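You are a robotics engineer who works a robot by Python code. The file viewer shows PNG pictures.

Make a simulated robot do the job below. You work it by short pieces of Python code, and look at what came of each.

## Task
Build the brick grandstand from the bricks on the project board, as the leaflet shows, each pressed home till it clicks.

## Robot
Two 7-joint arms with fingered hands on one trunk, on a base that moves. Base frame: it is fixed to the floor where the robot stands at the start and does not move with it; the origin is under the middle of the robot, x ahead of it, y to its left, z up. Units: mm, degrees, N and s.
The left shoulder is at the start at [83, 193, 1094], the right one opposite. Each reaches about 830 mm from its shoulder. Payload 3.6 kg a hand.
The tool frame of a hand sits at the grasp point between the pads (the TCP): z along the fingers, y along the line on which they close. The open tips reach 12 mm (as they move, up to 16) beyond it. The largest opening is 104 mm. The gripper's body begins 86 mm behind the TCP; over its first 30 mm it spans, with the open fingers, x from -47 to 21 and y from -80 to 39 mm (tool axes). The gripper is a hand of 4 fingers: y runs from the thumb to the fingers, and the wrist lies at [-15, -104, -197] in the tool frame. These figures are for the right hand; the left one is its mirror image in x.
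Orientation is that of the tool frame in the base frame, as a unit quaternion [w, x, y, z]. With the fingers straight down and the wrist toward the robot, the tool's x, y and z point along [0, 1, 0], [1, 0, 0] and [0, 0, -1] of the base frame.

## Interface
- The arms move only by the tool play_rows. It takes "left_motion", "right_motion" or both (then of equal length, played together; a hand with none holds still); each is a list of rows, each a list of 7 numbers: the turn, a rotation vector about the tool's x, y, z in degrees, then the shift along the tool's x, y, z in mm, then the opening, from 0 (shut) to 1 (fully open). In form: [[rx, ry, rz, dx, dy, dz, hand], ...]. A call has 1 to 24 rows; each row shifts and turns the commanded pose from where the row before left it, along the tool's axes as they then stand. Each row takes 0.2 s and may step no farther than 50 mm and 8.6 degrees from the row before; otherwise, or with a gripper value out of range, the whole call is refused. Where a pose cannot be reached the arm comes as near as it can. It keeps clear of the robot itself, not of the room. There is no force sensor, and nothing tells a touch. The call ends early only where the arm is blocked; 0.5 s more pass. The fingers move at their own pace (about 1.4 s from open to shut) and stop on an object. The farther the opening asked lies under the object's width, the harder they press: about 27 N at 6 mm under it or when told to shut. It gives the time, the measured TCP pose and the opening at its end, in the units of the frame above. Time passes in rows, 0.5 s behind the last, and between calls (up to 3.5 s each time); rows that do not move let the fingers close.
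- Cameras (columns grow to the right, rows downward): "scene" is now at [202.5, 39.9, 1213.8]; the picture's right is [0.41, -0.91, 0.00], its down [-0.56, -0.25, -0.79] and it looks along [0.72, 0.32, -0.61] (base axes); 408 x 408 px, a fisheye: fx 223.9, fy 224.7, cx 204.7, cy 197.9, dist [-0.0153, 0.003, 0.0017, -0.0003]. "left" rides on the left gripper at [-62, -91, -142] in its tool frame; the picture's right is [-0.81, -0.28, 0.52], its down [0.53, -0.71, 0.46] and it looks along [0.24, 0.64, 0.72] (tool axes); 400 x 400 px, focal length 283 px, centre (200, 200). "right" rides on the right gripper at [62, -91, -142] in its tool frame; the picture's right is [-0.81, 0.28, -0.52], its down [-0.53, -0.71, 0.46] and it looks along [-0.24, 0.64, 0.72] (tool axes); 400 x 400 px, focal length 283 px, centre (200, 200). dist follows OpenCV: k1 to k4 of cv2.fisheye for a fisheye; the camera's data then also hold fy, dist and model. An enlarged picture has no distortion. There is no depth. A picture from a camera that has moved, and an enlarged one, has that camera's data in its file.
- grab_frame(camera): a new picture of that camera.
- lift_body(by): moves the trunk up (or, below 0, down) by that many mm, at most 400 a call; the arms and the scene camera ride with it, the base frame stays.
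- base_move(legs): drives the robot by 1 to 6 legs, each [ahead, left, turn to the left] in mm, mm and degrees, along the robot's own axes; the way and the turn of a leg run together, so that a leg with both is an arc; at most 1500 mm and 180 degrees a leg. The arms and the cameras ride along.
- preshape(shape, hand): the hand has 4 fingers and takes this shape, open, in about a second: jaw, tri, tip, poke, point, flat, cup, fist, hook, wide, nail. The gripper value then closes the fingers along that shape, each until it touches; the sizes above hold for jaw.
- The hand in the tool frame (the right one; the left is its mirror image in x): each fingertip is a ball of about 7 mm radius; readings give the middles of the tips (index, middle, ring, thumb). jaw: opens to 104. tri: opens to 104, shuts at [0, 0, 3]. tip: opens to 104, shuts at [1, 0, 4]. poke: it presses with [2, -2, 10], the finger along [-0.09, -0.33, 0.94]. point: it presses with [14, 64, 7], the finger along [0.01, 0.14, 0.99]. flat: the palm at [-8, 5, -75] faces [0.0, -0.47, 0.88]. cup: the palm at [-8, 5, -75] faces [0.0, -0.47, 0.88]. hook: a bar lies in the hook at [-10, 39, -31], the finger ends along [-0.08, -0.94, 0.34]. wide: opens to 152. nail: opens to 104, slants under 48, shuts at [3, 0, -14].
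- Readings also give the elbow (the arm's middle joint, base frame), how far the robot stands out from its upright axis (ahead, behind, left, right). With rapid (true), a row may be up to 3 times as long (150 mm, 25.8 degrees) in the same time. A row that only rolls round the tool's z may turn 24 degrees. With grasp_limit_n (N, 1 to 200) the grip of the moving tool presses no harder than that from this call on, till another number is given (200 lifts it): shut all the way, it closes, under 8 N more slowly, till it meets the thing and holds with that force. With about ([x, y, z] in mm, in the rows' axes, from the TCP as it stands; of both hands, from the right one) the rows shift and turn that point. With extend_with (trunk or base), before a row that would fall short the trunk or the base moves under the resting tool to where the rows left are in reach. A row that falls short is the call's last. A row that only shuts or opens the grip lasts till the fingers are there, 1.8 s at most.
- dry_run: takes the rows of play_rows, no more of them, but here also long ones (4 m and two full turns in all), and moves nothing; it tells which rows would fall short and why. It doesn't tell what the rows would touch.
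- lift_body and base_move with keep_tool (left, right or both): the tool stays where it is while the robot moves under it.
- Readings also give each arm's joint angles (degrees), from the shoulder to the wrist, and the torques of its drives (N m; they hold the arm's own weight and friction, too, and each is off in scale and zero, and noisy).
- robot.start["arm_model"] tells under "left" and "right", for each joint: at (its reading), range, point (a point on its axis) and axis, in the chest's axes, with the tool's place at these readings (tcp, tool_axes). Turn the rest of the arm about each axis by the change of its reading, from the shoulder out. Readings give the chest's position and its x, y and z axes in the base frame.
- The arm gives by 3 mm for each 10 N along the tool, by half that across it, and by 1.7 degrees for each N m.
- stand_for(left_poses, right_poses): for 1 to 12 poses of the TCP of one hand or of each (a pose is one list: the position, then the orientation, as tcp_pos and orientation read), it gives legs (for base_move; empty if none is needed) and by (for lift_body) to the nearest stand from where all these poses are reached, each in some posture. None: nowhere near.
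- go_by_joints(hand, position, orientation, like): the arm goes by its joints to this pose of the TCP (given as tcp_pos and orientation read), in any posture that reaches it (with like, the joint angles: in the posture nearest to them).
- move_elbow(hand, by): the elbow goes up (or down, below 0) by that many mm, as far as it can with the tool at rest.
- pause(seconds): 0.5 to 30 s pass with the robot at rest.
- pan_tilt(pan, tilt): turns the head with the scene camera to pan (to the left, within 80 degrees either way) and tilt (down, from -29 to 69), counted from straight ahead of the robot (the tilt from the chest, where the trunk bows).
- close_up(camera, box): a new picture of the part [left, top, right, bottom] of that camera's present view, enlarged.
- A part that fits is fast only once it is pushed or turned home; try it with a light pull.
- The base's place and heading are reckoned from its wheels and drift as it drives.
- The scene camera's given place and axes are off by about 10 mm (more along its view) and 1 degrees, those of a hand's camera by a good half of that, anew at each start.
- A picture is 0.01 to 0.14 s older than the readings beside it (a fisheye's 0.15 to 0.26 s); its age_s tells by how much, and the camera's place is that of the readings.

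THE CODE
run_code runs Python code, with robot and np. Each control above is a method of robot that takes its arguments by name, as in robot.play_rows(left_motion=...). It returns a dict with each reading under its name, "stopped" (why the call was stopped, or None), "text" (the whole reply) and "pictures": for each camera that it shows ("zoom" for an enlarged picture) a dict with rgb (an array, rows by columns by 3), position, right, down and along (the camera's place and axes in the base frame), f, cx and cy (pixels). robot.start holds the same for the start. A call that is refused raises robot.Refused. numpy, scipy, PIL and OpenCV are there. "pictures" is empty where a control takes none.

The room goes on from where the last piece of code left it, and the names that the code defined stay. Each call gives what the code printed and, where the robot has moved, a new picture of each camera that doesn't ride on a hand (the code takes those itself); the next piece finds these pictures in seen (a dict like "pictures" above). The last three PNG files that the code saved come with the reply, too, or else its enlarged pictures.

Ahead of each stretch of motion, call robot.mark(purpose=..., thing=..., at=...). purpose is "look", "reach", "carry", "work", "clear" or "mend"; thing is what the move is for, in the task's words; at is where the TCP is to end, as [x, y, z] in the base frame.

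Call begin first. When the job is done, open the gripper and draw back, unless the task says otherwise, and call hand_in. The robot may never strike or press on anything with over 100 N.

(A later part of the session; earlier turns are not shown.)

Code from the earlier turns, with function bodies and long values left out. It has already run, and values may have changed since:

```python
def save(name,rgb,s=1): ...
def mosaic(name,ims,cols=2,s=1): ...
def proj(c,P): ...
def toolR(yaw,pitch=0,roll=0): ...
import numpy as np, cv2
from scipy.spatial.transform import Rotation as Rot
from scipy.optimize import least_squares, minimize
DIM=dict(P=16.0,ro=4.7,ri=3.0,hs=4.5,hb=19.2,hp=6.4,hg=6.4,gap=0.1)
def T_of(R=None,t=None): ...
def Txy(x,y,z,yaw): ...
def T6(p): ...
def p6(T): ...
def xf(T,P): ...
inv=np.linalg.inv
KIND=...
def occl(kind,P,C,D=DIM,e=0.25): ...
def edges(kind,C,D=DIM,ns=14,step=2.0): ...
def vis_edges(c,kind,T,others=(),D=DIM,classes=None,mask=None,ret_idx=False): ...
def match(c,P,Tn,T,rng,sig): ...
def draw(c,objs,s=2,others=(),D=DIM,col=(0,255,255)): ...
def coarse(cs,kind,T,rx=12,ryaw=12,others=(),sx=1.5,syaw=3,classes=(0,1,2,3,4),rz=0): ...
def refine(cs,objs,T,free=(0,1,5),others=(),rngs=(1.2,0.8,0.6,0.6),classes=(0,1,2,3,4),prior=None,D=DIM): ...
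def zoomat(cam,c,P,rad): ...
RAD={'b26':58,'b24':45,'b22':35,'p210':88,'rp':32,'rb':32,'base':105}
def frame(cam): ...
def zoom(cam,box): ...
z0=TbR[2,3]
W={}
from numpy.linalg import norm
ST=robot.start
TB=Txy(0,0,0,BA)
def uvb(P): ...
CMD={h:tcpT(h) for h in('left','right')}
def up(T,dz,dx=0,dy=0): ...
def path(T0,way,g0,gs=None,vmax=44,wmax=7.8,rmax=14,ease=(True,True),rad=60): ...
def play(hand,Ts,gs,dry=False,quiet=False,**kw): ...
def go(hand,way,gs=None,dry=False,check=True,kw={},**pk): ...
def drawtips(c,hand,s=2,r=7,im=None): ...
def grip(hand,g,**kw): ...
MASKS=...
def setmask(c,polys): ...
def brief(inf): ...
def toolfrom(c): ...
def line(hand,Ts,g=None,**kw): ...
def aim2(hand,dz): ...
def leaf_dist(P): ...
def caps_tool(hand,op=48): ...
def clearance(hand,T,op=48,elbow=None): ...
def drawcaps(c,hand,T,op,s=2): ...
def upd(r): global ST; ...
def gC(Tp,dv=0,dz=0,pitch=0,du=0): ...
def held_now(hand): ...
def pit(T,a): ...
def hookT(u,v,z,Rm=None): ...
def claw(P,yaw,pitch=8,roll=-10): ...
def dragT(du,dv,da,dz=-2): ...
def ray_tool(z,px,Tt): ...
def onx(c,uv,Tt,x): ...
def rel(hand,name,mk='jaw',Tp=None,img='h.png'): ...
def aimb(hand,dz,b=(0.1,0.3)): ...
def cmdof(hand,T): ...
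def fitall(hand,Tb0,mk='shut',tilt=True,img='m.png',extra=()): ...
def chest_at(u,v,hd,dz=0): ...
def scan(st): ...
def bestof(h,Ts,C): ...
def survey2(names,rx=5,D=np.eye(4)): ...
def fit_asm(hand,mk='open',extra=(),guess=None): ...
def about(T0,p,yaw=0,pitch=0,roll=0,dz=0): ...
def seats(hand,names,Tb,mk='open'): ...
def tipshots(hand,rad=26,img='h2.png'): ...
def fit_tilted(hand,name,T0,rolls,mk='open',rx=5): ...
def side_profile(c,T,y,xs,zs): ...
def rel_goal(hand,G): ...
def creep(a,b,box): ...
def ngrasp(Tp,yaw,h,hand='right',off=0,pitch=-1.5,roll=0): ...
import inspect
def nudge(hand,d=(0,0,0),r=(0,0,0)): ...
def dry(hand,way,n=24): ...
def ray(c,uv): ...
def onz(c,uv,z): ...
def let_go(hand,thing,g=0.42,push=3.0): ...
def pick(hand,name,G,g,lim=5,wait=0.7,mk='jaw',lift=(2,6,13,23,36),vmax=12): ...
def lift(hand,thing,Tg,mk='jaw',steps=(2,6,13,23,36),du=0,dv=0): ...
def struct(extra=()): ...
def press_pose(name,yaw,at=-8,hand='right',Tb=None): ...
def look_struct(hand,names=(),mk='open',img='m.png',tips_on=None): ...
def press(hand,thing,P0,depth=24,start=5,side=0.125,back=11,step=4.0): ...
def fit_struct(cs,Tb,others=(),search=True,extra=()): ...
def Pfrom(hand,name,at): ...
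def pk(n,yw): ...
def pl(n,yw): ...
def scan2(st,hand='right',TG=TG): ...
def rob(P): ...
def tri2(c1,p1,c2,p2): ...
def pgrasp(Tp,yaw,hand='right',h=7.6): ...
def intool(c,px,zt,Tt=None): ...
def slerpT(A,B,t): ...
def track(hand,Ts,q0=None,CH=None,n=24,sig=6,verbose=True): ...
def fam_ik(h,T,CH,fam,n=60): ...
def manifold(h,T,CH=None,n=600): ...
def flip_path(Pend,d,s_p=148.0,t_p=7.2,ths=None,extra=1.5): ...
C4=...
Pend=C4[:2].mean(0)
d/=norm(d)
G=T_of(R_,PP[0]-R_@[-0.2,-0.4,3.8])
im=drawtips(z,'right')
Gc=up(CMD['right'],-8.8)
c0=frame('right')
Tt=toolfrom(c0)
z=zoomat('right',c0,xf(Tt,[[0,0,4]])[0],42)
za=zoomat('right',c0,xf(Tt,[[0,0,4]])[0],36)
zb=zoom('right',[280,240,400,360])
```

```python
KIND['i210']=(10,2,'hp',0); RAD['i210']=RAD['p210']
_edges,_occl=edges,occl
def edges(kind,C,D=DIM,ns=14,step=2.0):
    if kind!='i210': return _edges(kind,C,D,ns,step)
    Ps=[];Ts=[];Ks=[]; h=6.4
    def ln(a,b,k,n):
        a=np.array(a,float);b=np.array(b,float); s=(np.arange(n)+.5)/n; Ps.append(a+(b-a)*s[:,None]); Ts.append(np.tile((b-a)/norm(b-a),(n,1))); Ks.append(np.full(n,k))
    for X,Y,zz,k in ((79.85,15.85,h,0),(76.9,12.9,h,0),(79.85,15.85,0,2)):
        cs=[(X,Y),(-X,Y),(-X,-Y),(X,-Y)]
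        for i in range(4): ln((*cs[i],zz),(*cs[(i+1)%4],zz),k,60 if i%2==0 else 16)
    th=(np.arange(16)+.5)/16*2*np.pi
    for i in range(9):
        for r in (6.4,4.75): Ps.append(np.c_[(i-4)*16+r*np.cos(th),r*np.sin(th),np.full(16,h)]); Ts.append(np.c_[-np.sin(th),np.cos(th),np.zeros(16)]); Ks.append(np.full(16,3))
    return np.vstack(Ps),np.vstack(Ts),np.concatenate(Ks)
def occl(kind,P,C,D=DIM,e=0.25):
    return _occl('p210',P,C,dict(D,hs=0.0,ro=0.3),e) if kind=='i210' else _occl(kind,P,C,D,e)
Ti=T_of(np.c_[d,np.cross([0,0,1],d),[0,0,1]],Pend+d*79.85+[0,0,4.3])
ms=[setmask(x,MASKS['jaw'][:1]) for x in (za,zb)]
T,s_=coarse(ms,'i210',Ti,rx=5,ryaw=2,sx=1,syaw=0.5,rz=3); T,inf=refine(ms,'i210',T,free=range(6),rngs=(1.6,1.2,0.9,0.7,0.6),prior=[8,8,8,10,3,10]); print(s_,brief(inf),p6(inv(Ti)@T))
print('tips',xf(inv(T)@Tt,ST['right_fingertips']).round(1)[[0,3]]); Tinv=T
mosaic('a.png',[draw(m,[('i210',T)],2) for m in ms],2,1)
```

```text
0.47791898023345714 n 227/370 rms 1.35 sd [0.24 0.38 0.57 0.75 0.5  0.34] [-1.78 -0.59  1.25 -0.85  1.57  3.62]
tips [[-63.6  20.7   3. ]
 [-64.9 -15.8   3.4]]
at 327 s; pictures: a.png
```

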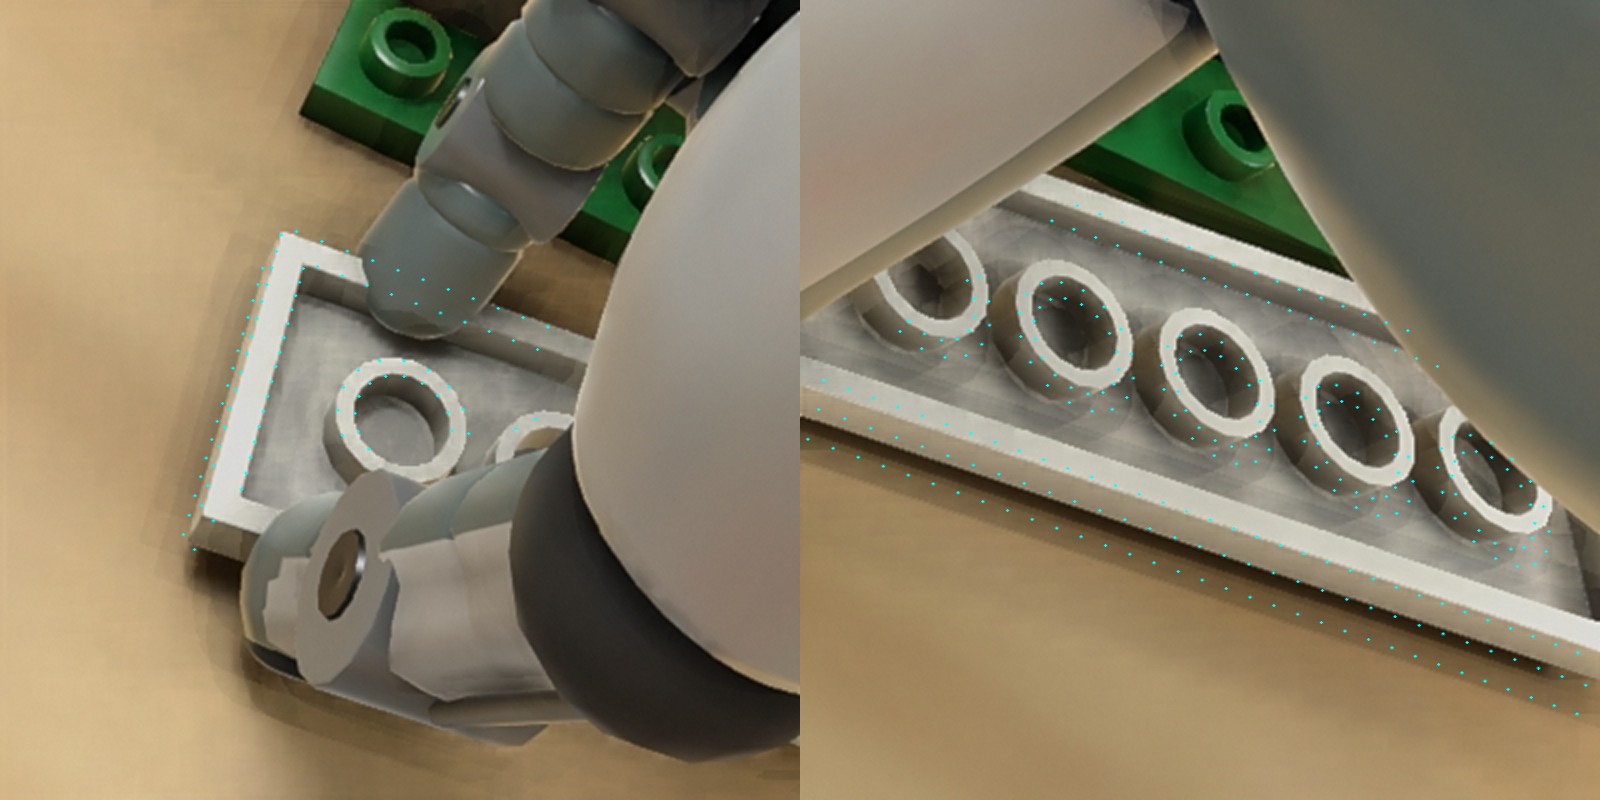

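```python
def pnp(obs,T0,free=range(6)):
    free=list(free)
    def mk(x): p=np.zeros(6); p[free]=x; return T0@T6(p)
    def f(x): T=mk(x); return np.concatenate([proj(c,xf(T,[P]))[0]-np.array(px) for c,P,px in obs])
    r=least_squares(f,np.zeros(len(free))); print('rms px',np.sqrt(np.mean(r.fun**2)).round(2)); return mk(r.x)
obs=[(za,(-79.85,15.85,6.4),(283/2,232/2)),(za,(-79.85,-15.85,6.4),(203/2,515/2)),(za,(-64,0,6.4),(401/2,418/2))]+[(zb,(x,0,6.4),((a-800)/2,b/2)) for x,a,b in ((16,1073,325),(32,1217,372),(48,1357,420))]
T=pnp(obs,Ti,(0,1,2,4,5)); print(p6(inv(Ti)@T))
T,inf=refine(ms,'i210',T,free=range(6),rngs=(1.0,0.7,0.6),prior=[8,8,8,10,10,10]); print(brief(inf),p6(inv(Ti)@T))
print('tips',xf(inv(T)@Tt,ST['right_fingertips']).round(1)[[0,3]]); Tinv=T
mosaic('a.png',[draw(m,[('i210',T)],2) for m in ms],2,1)
```

```text
rms px 0.48
[-1.09  2.46 -0.53 -0.   -0.4   3.91]
n 343/355 rms 0.46 sd [0.15 0.23 0.34 0.46 0.28 0.18] [-1.3   2.21  0.01 -0.31 -0.09  4.2 ]
tips [[-64.   18.6   5.9]
 [-65.6 -17.8   6.7]]
at 327 s; pictures: a.png
```

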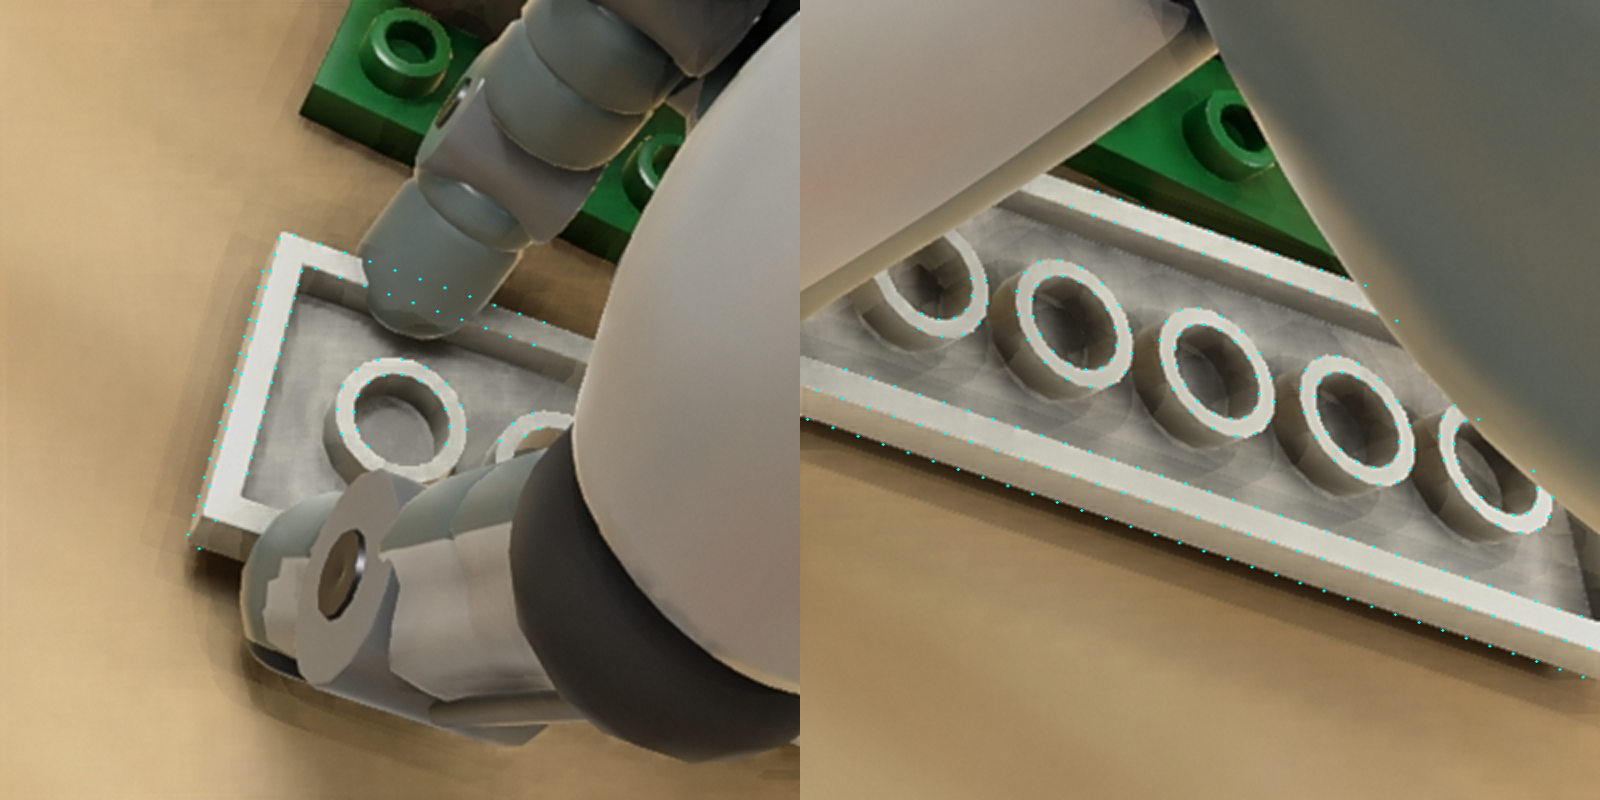

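```python
def fit_inv(T0,img='a.png',search=False):
    c0=frame('right'); Tt=toolfrom(c0)
    za=zoomat('right',c0,xf(Tt,[[0,0,4]])[0],40); ms=[setmask(x,MASKS['jaw'][:1]) for x in (za,zoom('right',[160,160,400,400]))]
    T=T0
    if search: T,s_=coarse(ms,'i210',T,rx=3,ryaw=2,sx=1,syaw=0.5,rz=3)
    T,inf=refine(ms,'i210',T,free=range(6),rngs=(1.6,1.2,0.9,0.7,0.6),prior=[8,8,8,10,10,10])
    print(brief(inf),'moved',p6(inv(T0)@T),'tips',xf(inv(T)@Tt,ST['right_fingertips']).round(1)[[0,3]].tolist())
    mosaic(img,[drawtips(ms[0],'right',im=draw(ms[0],[('i210',T)],2)),draw(ms[1],[('i210',T)],2)],2,1); return T
T0=CMD['right'].copy(); line('right',[up(T0,-2.5),up(T0,-4.2)])
Tinv=fit_inv(Tinv,search=True)
```

```text
right t 327.9 uv [ 665.26 -323.14  872.5 ] meas-cmd(tool) [-2.83  0.02 -7.49  0.33  0.23  0.15] w 17.5 q [65.4, 90.9, -60.8, 88.9, 87.4, -106.2, -161.2] elb [ 501. -324. 1168.] chest z 1185.8
n 432/460 rms 0.70 sd [0.18 0.29 0.41 0.63 0.36 0.22] moved [-0.76  0.22 -0.53  0.26 -0.14  0.59] tips [[-62.1, 19.0, 5.1], [-62.8, -17.9, 6.2]]
at 328 s; pictures: scene, a.png
```

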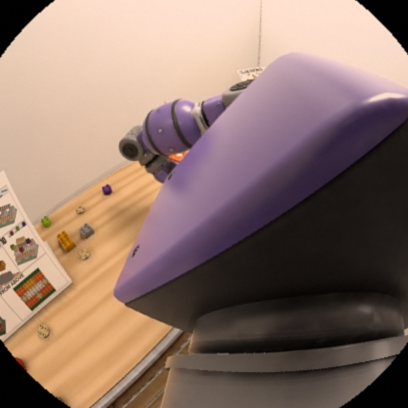

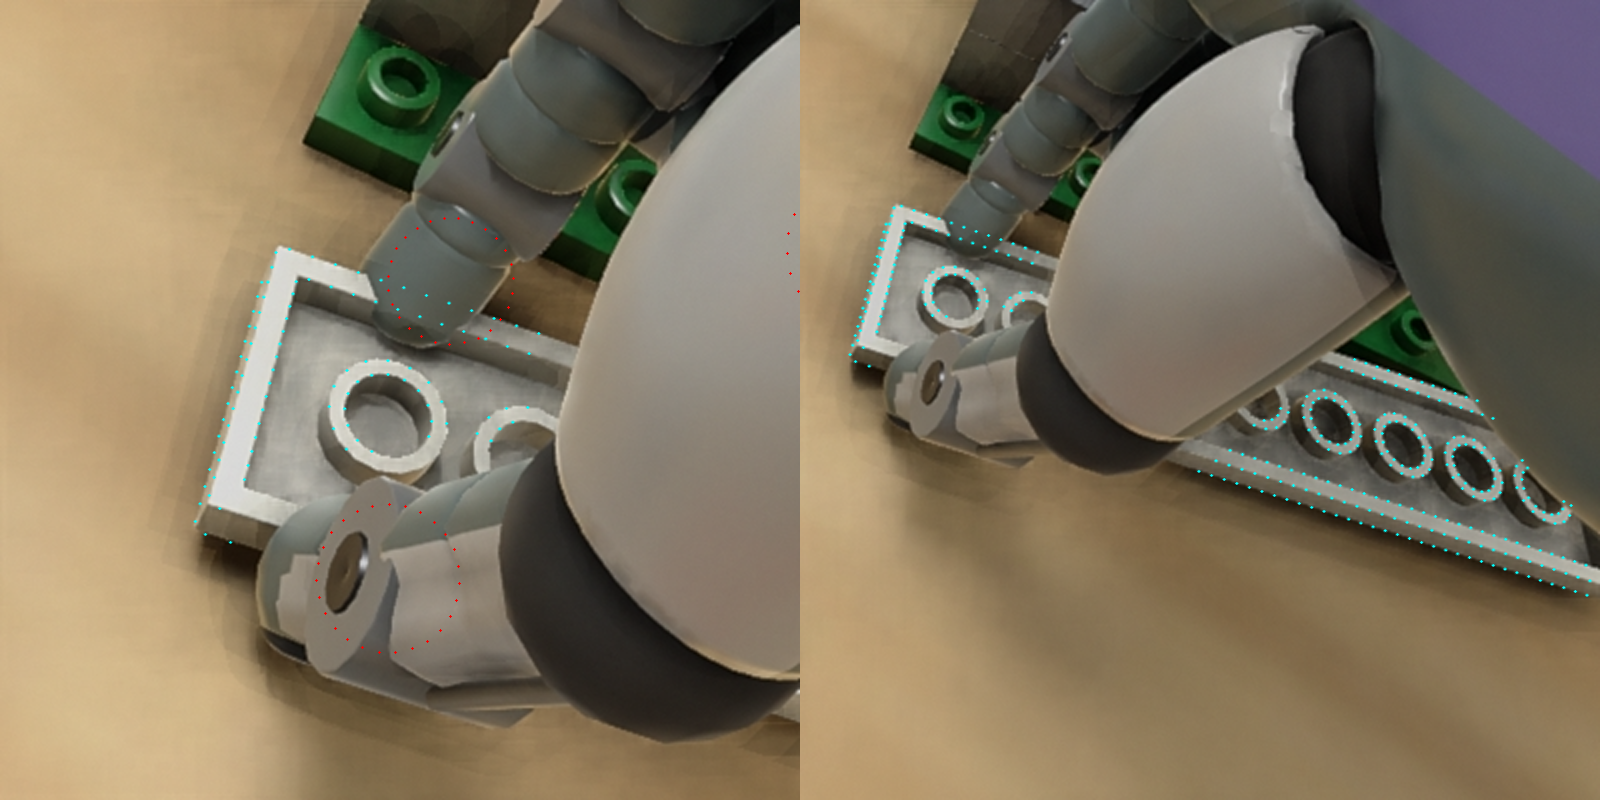

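```python
T0=up(CMD['right'],6.5)
line('right',[up(T0,-1),up(T0,2),up(T0,6),up(T0,11),up(T0,15)])
Tg_=Tinv@Txy(76.6,0,-3.8,0)@T6([0,0,0,0,5.5,0])@Txy(-76.6,0,3.8,0)
T=fit_inv(Tg_,search=True); print(ST['right_fingertips'],p6(inv(Tinv)@T))
```

```text
right t 329.1 uv [ 666.83 -326.62  886.8 ] meas-cmd(tool) [-1.1  -0.85  0.43  0.25  0.28 -0.02] w 16.1 q [66.0, 92.2, -59.5, 90.0, 87.8, -108.2, -161.5] elb [ 501. -330. 1178.] chest z 1185.1
n 497/528 rms 0.70 sd [0.21 0.28 0.42 0.44 0.24 0.17] moved [-2.71 -2.62  0.95 -1.05  0.44 -2.07] tips [[-63.0, 18.3, 5.1], [-63.3, -16.7, 5.6]]
[[0.1, 16.1, 4.7], [-10.0, -2.9, -52.7], [-24.0, -5.5, -60.9], [-1.1, -18.9, 3.2]] [-1.89 -2.62  8.53 -1.15  5.94 -2.02]
at 329 s; pictures: scene, a.png
```

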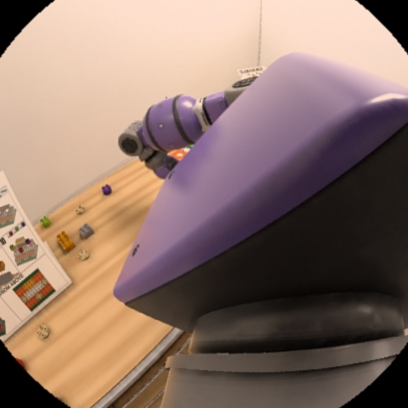

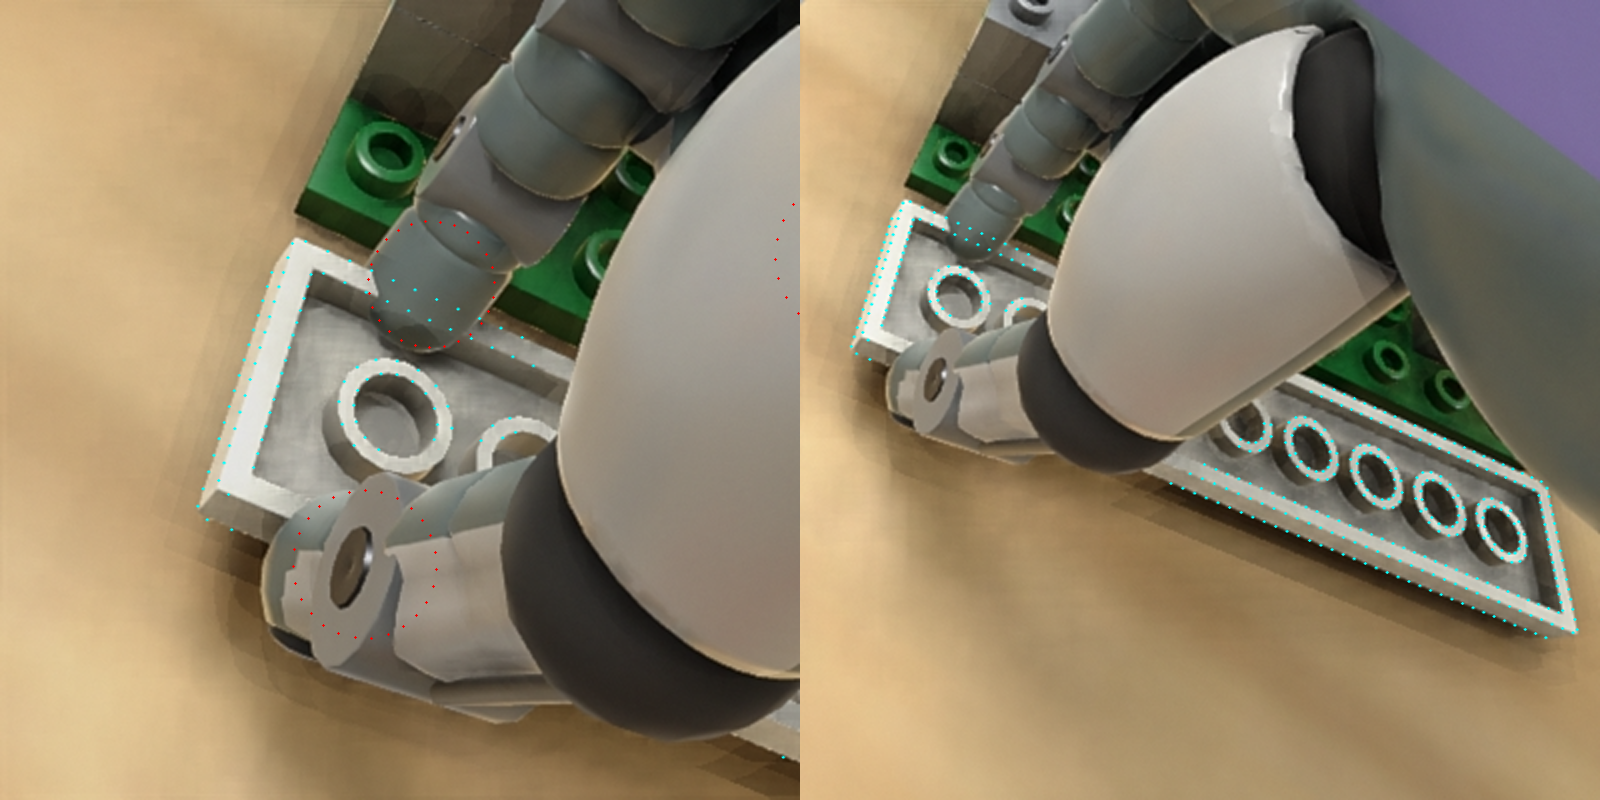

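```python
Tinv=T; d=Tinv[:3,0].copy(); th0=np.degrees(np.arcsin(-d[2])); d[2]=0; d/=norm(d); print(th0)
Tc0=CMD['right'].copy(); pin=np.array([-0.5,-1.4,4.0]); p0=xf(Tc0,[pin])[0]
def arc(thl,rolls):
    P=flip_path(np.zeros(3),d,s_p=143,t_p=9.15,ths=[th0]+list(thl),extra=1.5); out=[]
    for p,rl in zip(P[1:],rolls):
        R_=Tc0[:3,:3]@Rot.from_euler('y',rl,degrees=True).as_matrix(); out.append(T_of(R_,p0+p-P[0]-R_@pin))
    return out
print(p6(inv(T_of(toolR(191,0,15)))@T_of(toolR(191,0,0))))
A1=arc([9,14,21,29,37,45,53,61,67,70],[0]*10)
play('right',A1,[0]*len(A1),dry=True)
line('right',A1)
c0=frame('right'); Tt=toolfrom(c0); z=zoomat('right',c0,xf(Tt,[[-5,0,20]])[0],60); mosaic('a.png',[drawtips(z,'right'),cv2.resize(c0['rgb'],(800,800))],2,1); print(ST['right_fingertips'])
```

```text
5.705217085409356
[  0.   0.   0.  -0. -15.  -0.]
10 rows: every row is in reach
right t 331.6 uv [ 642.83 -228.15 1001.1 ] meas-cmd(tool) [-3.15 -0.86  0.1   0.    0.14  0.2 ] w 16.1 q [22.9, 108.6, -8.8, 107.5, 112.0, -110.8, -144.5] elb [ 507. -302. 1270.] chest z 1185.0
[[0.1, 16.1, 4.7], [-10.0, -2.9, -52.7], [-24.0, -5.5, -60.9], [-1.1, -18.9, 3.2]]
at 332 s; pictures: scene, a.png
```

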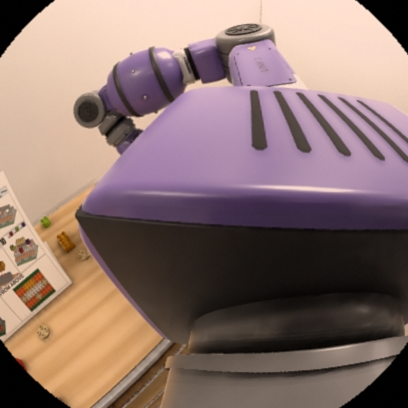

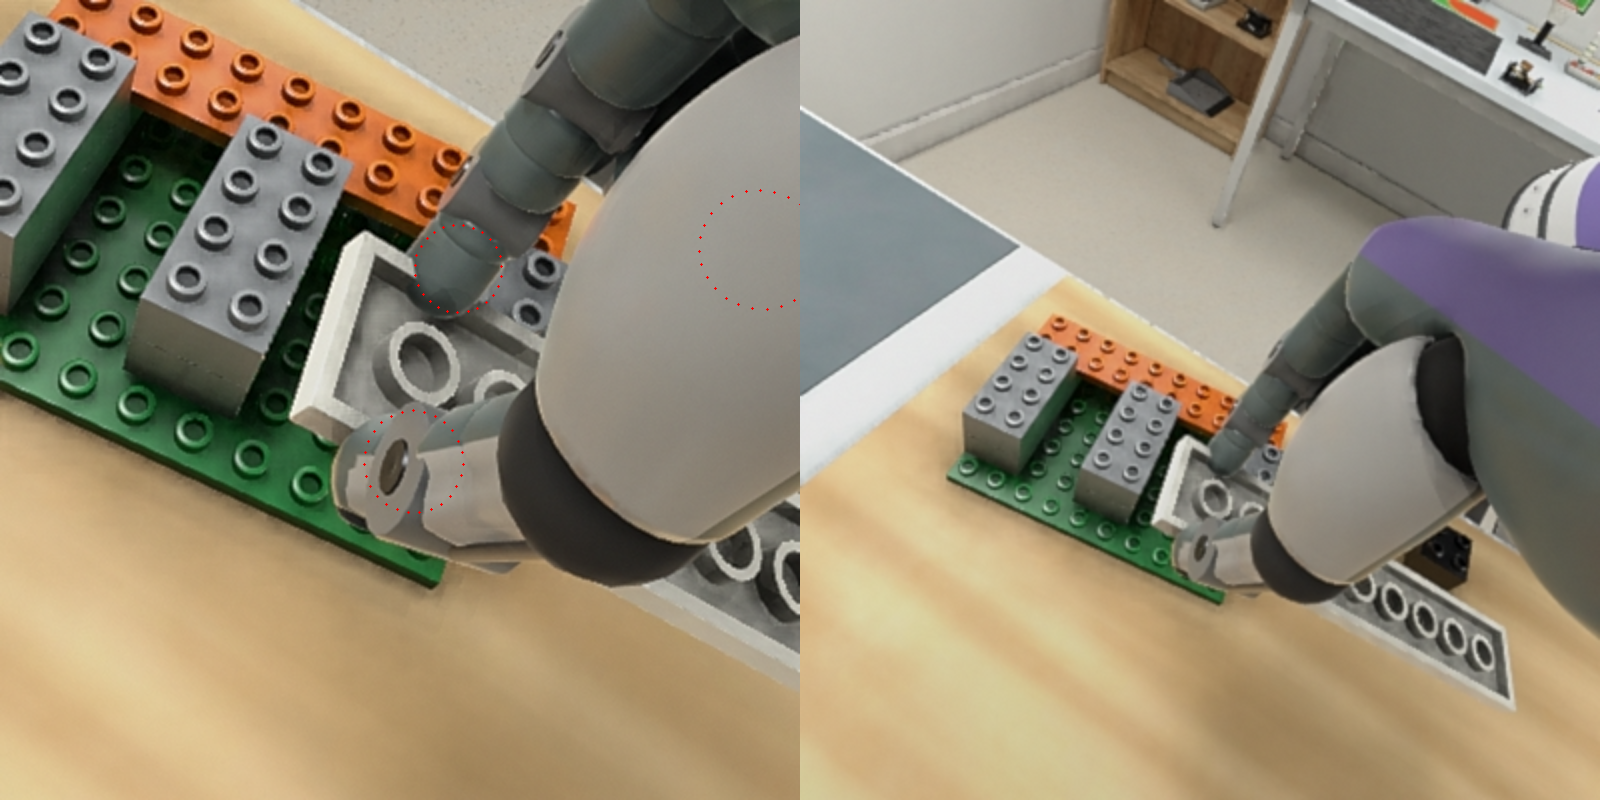

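```python
def fit_swing(ths_,img='a.png'):
    c0=frame('right'); Tt=toolfrom(c0); tp=np.array(ST['right_fingertips'])[[0,3]].mean(0); P=xf(Tt,[tp])[0]
    ms=[setmask(x,MASKS['jaw'][:1]) for x in (zoomat('right',c0,P,40),zoom('right',[120,140,380,400]))]; best=None
    R0=np.c_[d,np.cross([0,0,1],d),[0,0,1]]
    for th in ths_:
        R=R0@Rot.from_euler('y',th,degrees=True).as_matrix(); T=T_of(R,P-R@[-63.1,0.6,5.3]); T,s_=coarse(ms,'i210',T,rx=2,ryaw=2,sx=1,syaw=1)
        if best is None or s_>best[0]: best=(s_,T)
    T,inf=refine(ms,'i210',best[1],free=range(6),rngs=(2,1.6,1.2,0.9,0.7,0.6),prior=[8,8,8,10,10,10])
    print(round(best[0],2),brief(inf),'angle',round(np.degrees(np.arctan2(-T[2,0],T[:3,0]@d)),1),'tips',xf(inv(T)@Tt,ST['right_fingertips']).round(1)[[0,3]].tolist(),'far end',uvb(xf(T,[[79.85,0,3]]))[0].round(),'w',ST['right_grip_width'])
    mosaic(img,[drawtips(ms[0],'right',im=draw(ms[0],[('i210',T)],2)),draw(ms[1],[('i210',T)],2)],2,1); return T
T=fit_swing(np.arange(8,45,2))
upd(robot.pause(seconds=1.0))
T=fit_swing(np.arange(8,45,2))
```

```text
0.54 n 509/525 rms 0.78 sd [0.43 0.41 0.57 0.48 0.27 0.2 ] angle 16.5 tips [[-63.1, 18.2, 5.4], [-63.3, -16.8, 5.9]] far end [615. -96. 953.] w 16.1
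0.56 n 506/524 rms 0.78 sd [0.42 0.4  0.56 0.48 0.26 0.2 ] angle 16.3 tips [[-63.1, 18.2, 5.5], [-63.3, -16.8, 5.9]] far end [615. -96. 953.] w 16.1
at 333 s; pictures: scene, a.png
```

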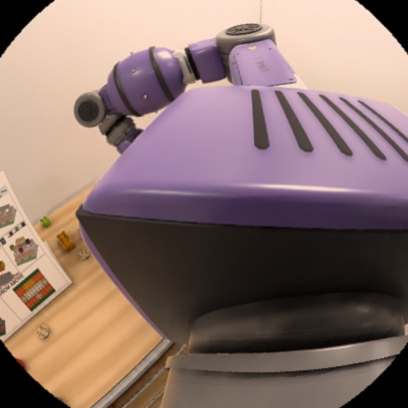

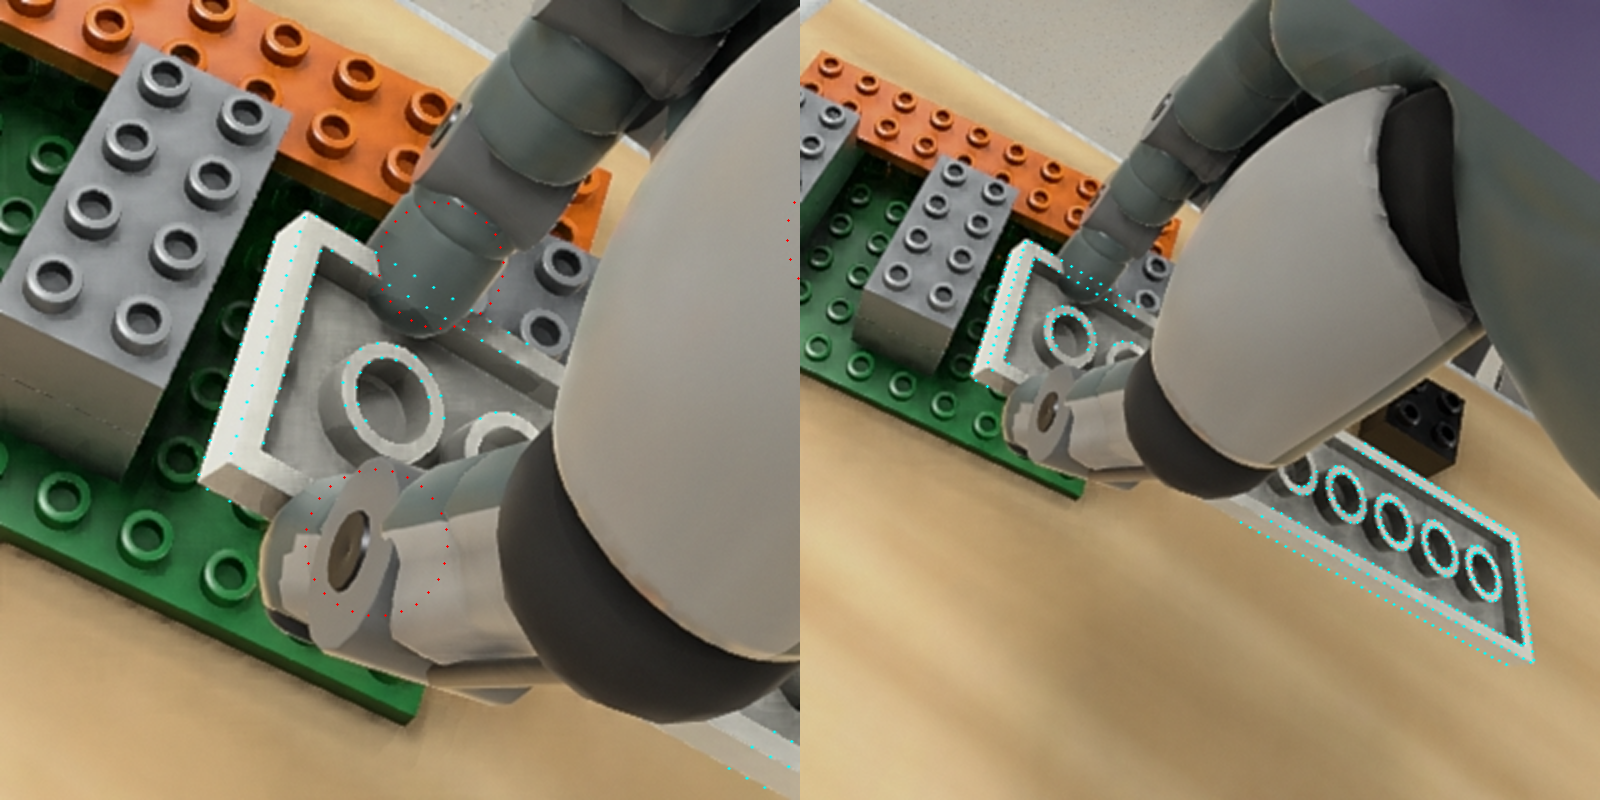

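```python
def at_pin(u,v,z,roll,yaw=191.1):
    R_=TB[:3,:3]@toolR(yaw,0,roll); return T_of(R_,xf(TB,[[u,v,z]])[0]-R_@pin)
print(uvb(xf(CMD['right'],[pin])))
T1=at_pin(668,-185,z0+147,32)
go('right',[T1],vmax=22,wmax=4)
T=fit_swing(np.arange(20,60,2))
```

```text
[[ 644.05 -231.55  998.02]]
7 rows: every row is in reach
right t 334.4 uv [ 665.89 -182.42 1008.9 ] meas-cmd(tool) [-1.29  0.17 -0.29 -0.02  0.05  0.42] w 15.8 q [-5.9, 128.6, 8.1, 106.6, 119.1, -101.5, -131.4] elb [ 568. -212. 1324.] chest z 1185.3
0.56 n 496/518 rms 0.81 sd [0.42 0.41 0.57 0.49 0.26 0.21] angle 32.5 tips [[-63.2, 18.0, 5.7], [-64.0, -17.0, 6.0]] far end [638. -69. 924.] w 15.8
at 334 s; pictures: scene, a.png
```

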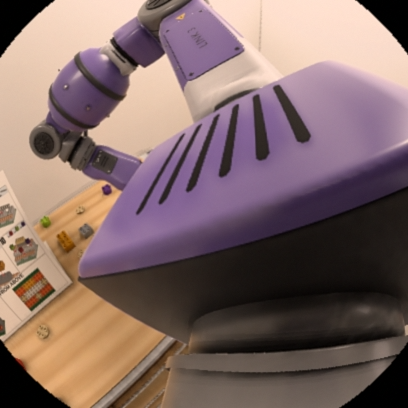

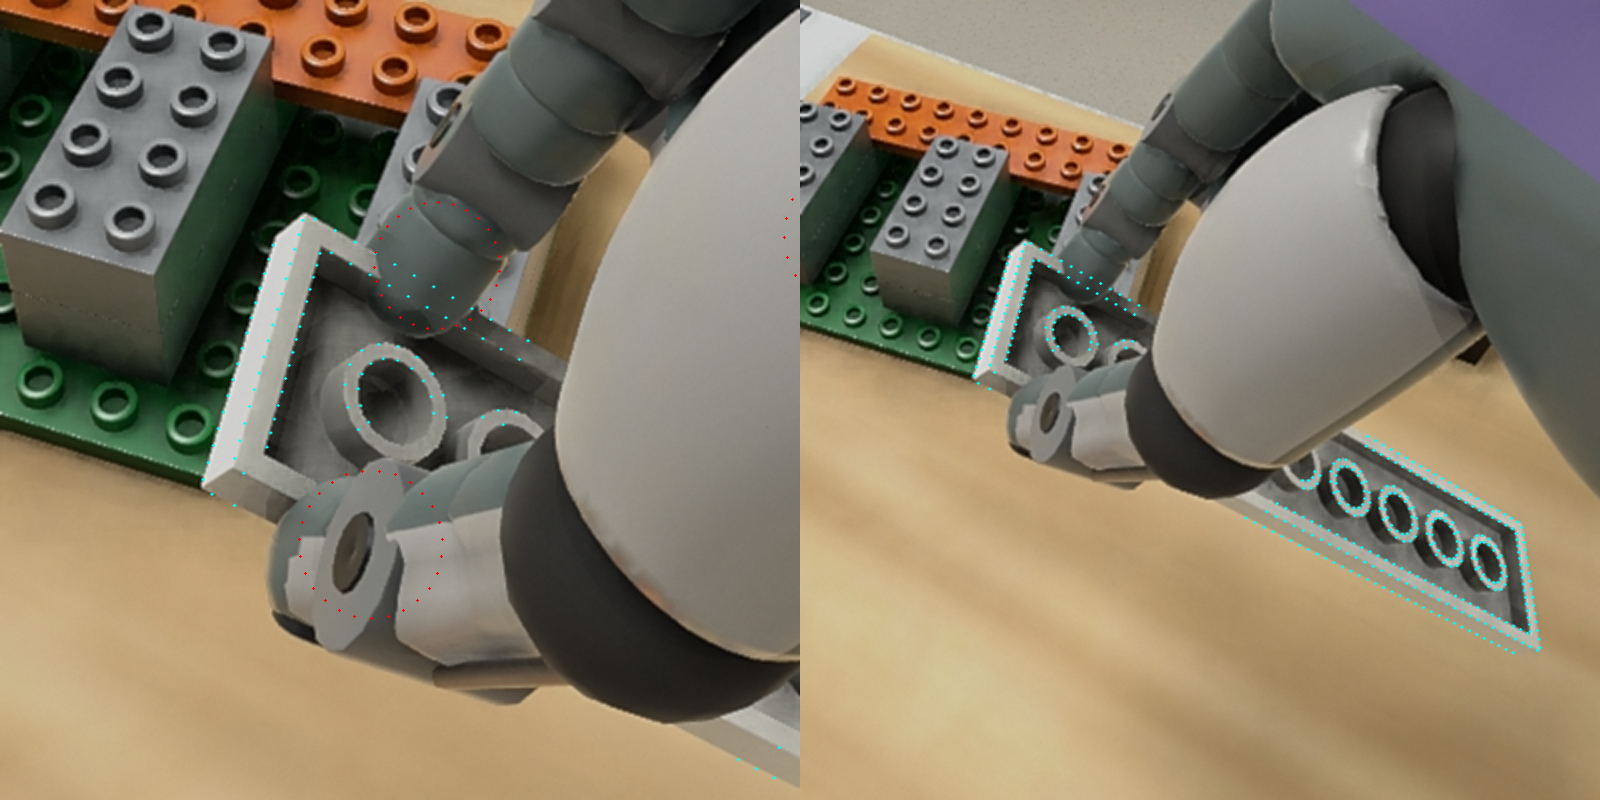

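```python
grip('right',0,grasp_limit_n=1.6)
upd(robot.pause(seconds=0.8)); print(ST['right_grip_width'],ST['right_fingertips'])
T=fit_swing(np.arange(28,96,2))
```

```text
grip 17.9 [[-0.6, 16.1, 4.1], [-9.6, -2.7, -52.1], [-25.3, -6.0, -59.7], [-1.2, -20.0, 3.4]] None
16.2 [[-0.3, 17.2, 5.8], [-9.1, -2.9, -51.0], [-24.7, -5.9, -59.0], [-1.6, -18.8, 3.3]]
0.62 n 505/520 rms 0.80 sd [0.48 0.42 0.56 0.46 0.25 0.2 ] angle 36.0 tips [[-63.0, 18.7, 4.7], [-63.3, -17.4, 6.3]] far end [641. -74. 917.] w 16.2
at 336 s; pictures: scene, a.png
```

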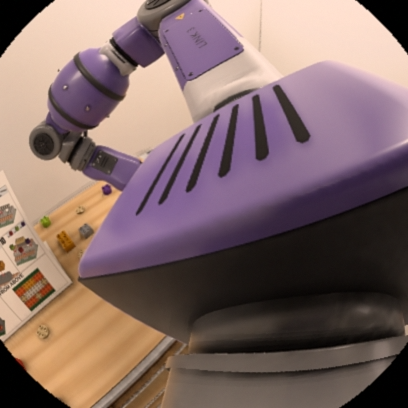

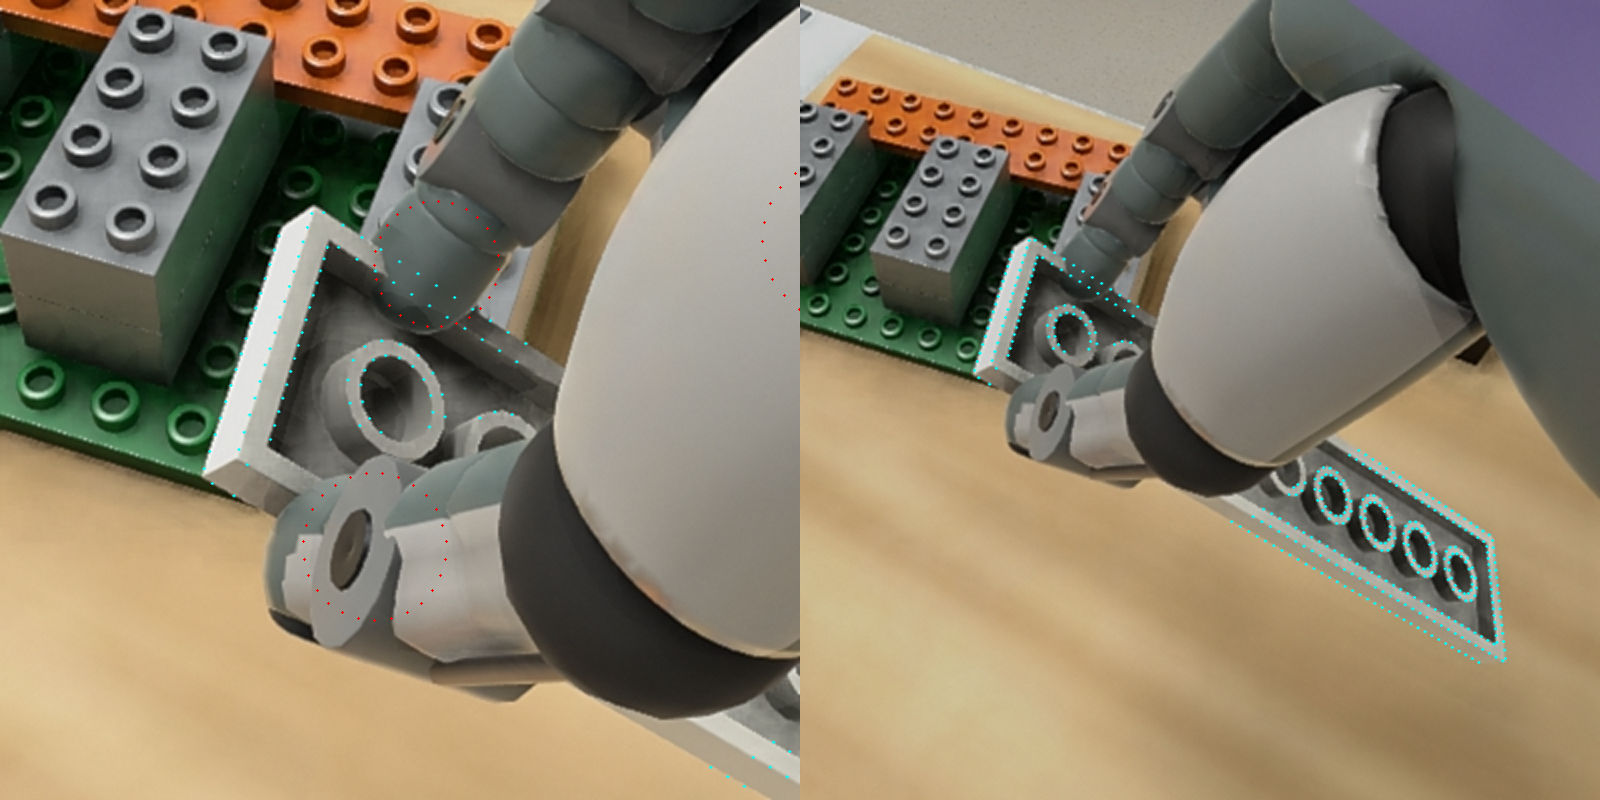

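```python
def hand_low(T,op=22):
    C=[(n,xf(T,a),xf(T,b),r) for n,a,b,r in caps_tool('right',op)]
    return min((round(float(min(a[2],b[2])-r-z0)),n) for n,a,b,r in C if n not in('finger','thumb'))
dv=TB[:3,:3].T@d; Bu=np.array([688,-222.])
seq=[at_pin(680,-205,z0+152,55),at_pin(*Bu,z0+150,75),at_pin(*Bu,z0+147,90)]
for th,rl in ((100,86),(110,80),(120,72),(130,62),(140,52),(150,42),(160,30),(170,18),(177,12)):
    a=np.radians(th); p=Bu+dv[:2]*(-141*np.cos(a)); seq.append(at_pin(*p,z0+141*np.sin(a)+1,rl))
Ts,g=path(CMD['right'],seq[:3],0,None,vmax=22,wmax=5); Ts+=seq[3:]
o=track('right',Ts,verbose=False)
for T,x in list(zip(Ts,o))[::2]: print(uvb(T[:3,3])[0].round(),int(x[0]),round(x[2],1),x[3].round(),x[4].round(),hand_low(T),clearance('right',T,22,xf(TB,[x[4]])[0]))
r=dry('right',seq)
```

```text
[ 667. -185. 1010.] 15 0.0 [  -6.  132.    6.  107.  120.  -99. -132.] [ 570. -200. 1335.] (159, 'ring') {'panel': (122, 'wrist'), 'strut': (225, 'wrist'), 'wall': (240, 'wrist')}
[ 671. -191. 1011.] 13 0.0 [ -11.  133.    8.  106.  117. -102. -126.] [ 581. -186. 1329.] (154, 'ring') {'panel': (107, 'forearm'), 'strut': (197, 'forearm'), 'wall': (240, 'wrist')}
[ 676. -199. 1012.] 11 0.0 [ -16.  136.    9.  105.  114. -104. -120.] [ 595. -168. 1321.] (147, 'ring') {'panel': (89, 'forearm'), 'strut': (162, 'wrist'), 'wall': (240, 'forearm')}
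[ 680. -207. 1012.] 8 0.0 [ -22.  138.   10.  104.  112. -106. -114.] [ 609. -150. 1309.] (139, 'ring') {'panel': (72, 'wrist'), 'strut': (142, 'wrist'), 'wall': (238, 'wrist')}
[ 684. -214. 1011.] 6 0.0 [ -28.  141.   10.  101.  110. -109. -108.] [ 622. -133. 1292.] (130, 'ring') {'panel': (57, 'forearm'), 'strut': (129, 'forearm'), 'wall': (237, 'forearm')}
[ 686. -218. 1009.] 3 0.0 [ -34.  143.    9.   98.  109. -111. -103.] [ 634. -113. 1273.] (118, 'palm') {'panel': (44, 'wrist'), 'strut': (118, 'wrist'), 'wall': (236, 'wrist')}
[ 686. -218. 1007.] 1 0.0 [ -39.  146.    9.   95.  109. -113.  -98.] [ 642.  -99. 1252.] (101, 'wrist') {'panel': (36, 'wrist'), 'strut': (112, 'wrist'), 'wall': (236, 'wrist')}
[ 686. -218. 1006.] 0 0.0 [ -41.  146.    9.   94.  109. -114.  -96.] [ 644.  -94. 1245.] (92, 'wrist') {'panel': (34, 'wrist'), 'strut': (111, 'wrist'), 'wall': (236, 'wrist')}
[ 674. -172.  993.] 0 0.0 [ -40.  146.   17.   97.  114. -114.  -96.] [ 643.  -90. 1252.] (101, 'palm') {'panel': (13, 'wrist'), 'strut': (76, 'wrist'), 'wall': (247, 'wrist')}
[ 664. -131.  970.] 5 0.0 [ -38.  142.   27.  100.  116. -109. -101.] [ 638. -111. 1258.] (95, 'ring') {'panel': (32, 'wrist'), 'strut': (74, 'forearm'), 'wall': (254, 'wrist')}
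[ 657. -101.  933.] 12 0.0 [ -38.  134.   35.  103.  116. -102. -109.] [ 632. -146. 1248.] (76, 'ring') {'panel': (43, 'forearm'), 'strut': (88, 'wrist'), 'wall': (254, 'wrist')}
[653. -87. 888.] 23 0.0 [ -39.  124.   37.  103.  117.  -92. -126.] [ 615. -198. 1231.] (49, 'ring') {'panel': (55, 'forearm'), 'strut': (122, 'wrist'), 'wall': (245, 'forearm')}
every row is in reach
right fingertips at the last pose, as now bent (base frame): [[634.0, 125.0, 865.0], [641.0, 153.0, 918.0], [635.0, 170.0, 922.0], [665.0, 144.0, 866.0]]
at 336 s; pictures: scene
```

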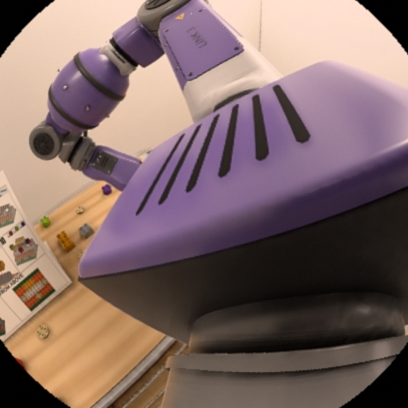

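```python
Bu=np.array([700,-252.])
seq=[at_pin(688,-225,z0+152,58),at_pin(Bu[0]+4,Bu[1]-16,z0+150,80)]
Ts,g=path(CMD['right'],seq,0,None,vmax=22,wmax=5)
for th,rl in ((90,80),(100,78),(110,72),(120,64),(130,56),(140,47),(150,38),(160,28),(170,18),(177,12)):
    a=np.radians(th); p=Bu+dv[:2]*(-141*np.cos(a)); Ts.append(at_pin(*p,z0+141*np.sin(a)+1,rl))
o=track('right',Ts,verbose=False); print([int(x[0]) for x in o],max(x[2] for x in o),min(clearance('right',T,22,xf(TB,[x[4]])[0])['panel'] for T,x in zip(Ts,o)))
assert max(x[2] for x in o)<2
go('right',seq,vmax=22,wmax=5)
T=fit_swing(np.arange(72,100,2))
```

```text
[15, 14, 13, 12, 11, 10, 9, 8, 8, 7, 6, 6, 6, 5, 4, 5, 6, 9, 11, 15, 19, 24, 26] 4.0186616651080274e-13 (37, 'forearm')
13 rows: every row is in reach
right t 339.0 uv [ 701.76 -264.08 1010.  ] meas-cmd(tool) [ 0.06  0.04 -0.44 -0.13  0.18  0.12] w 16.2 q [-33.0, 141.6, 3.0, 94.1, 104.8, -107.6, -108.9] elb [ 630. -128. 1271.] chest z 1185.9
0.63 n 510/528 rms 0.76 sd [0.31 0.36 0.47 0.49 0.27 0.2 ] angle 75.4 tips [[-63.3, 18.6, 4.7], [-63.2, -17.5, 6.2]] far end [ 693. -235.  868.] w 16.2
at 339 s; pictures: scene, a.png
```

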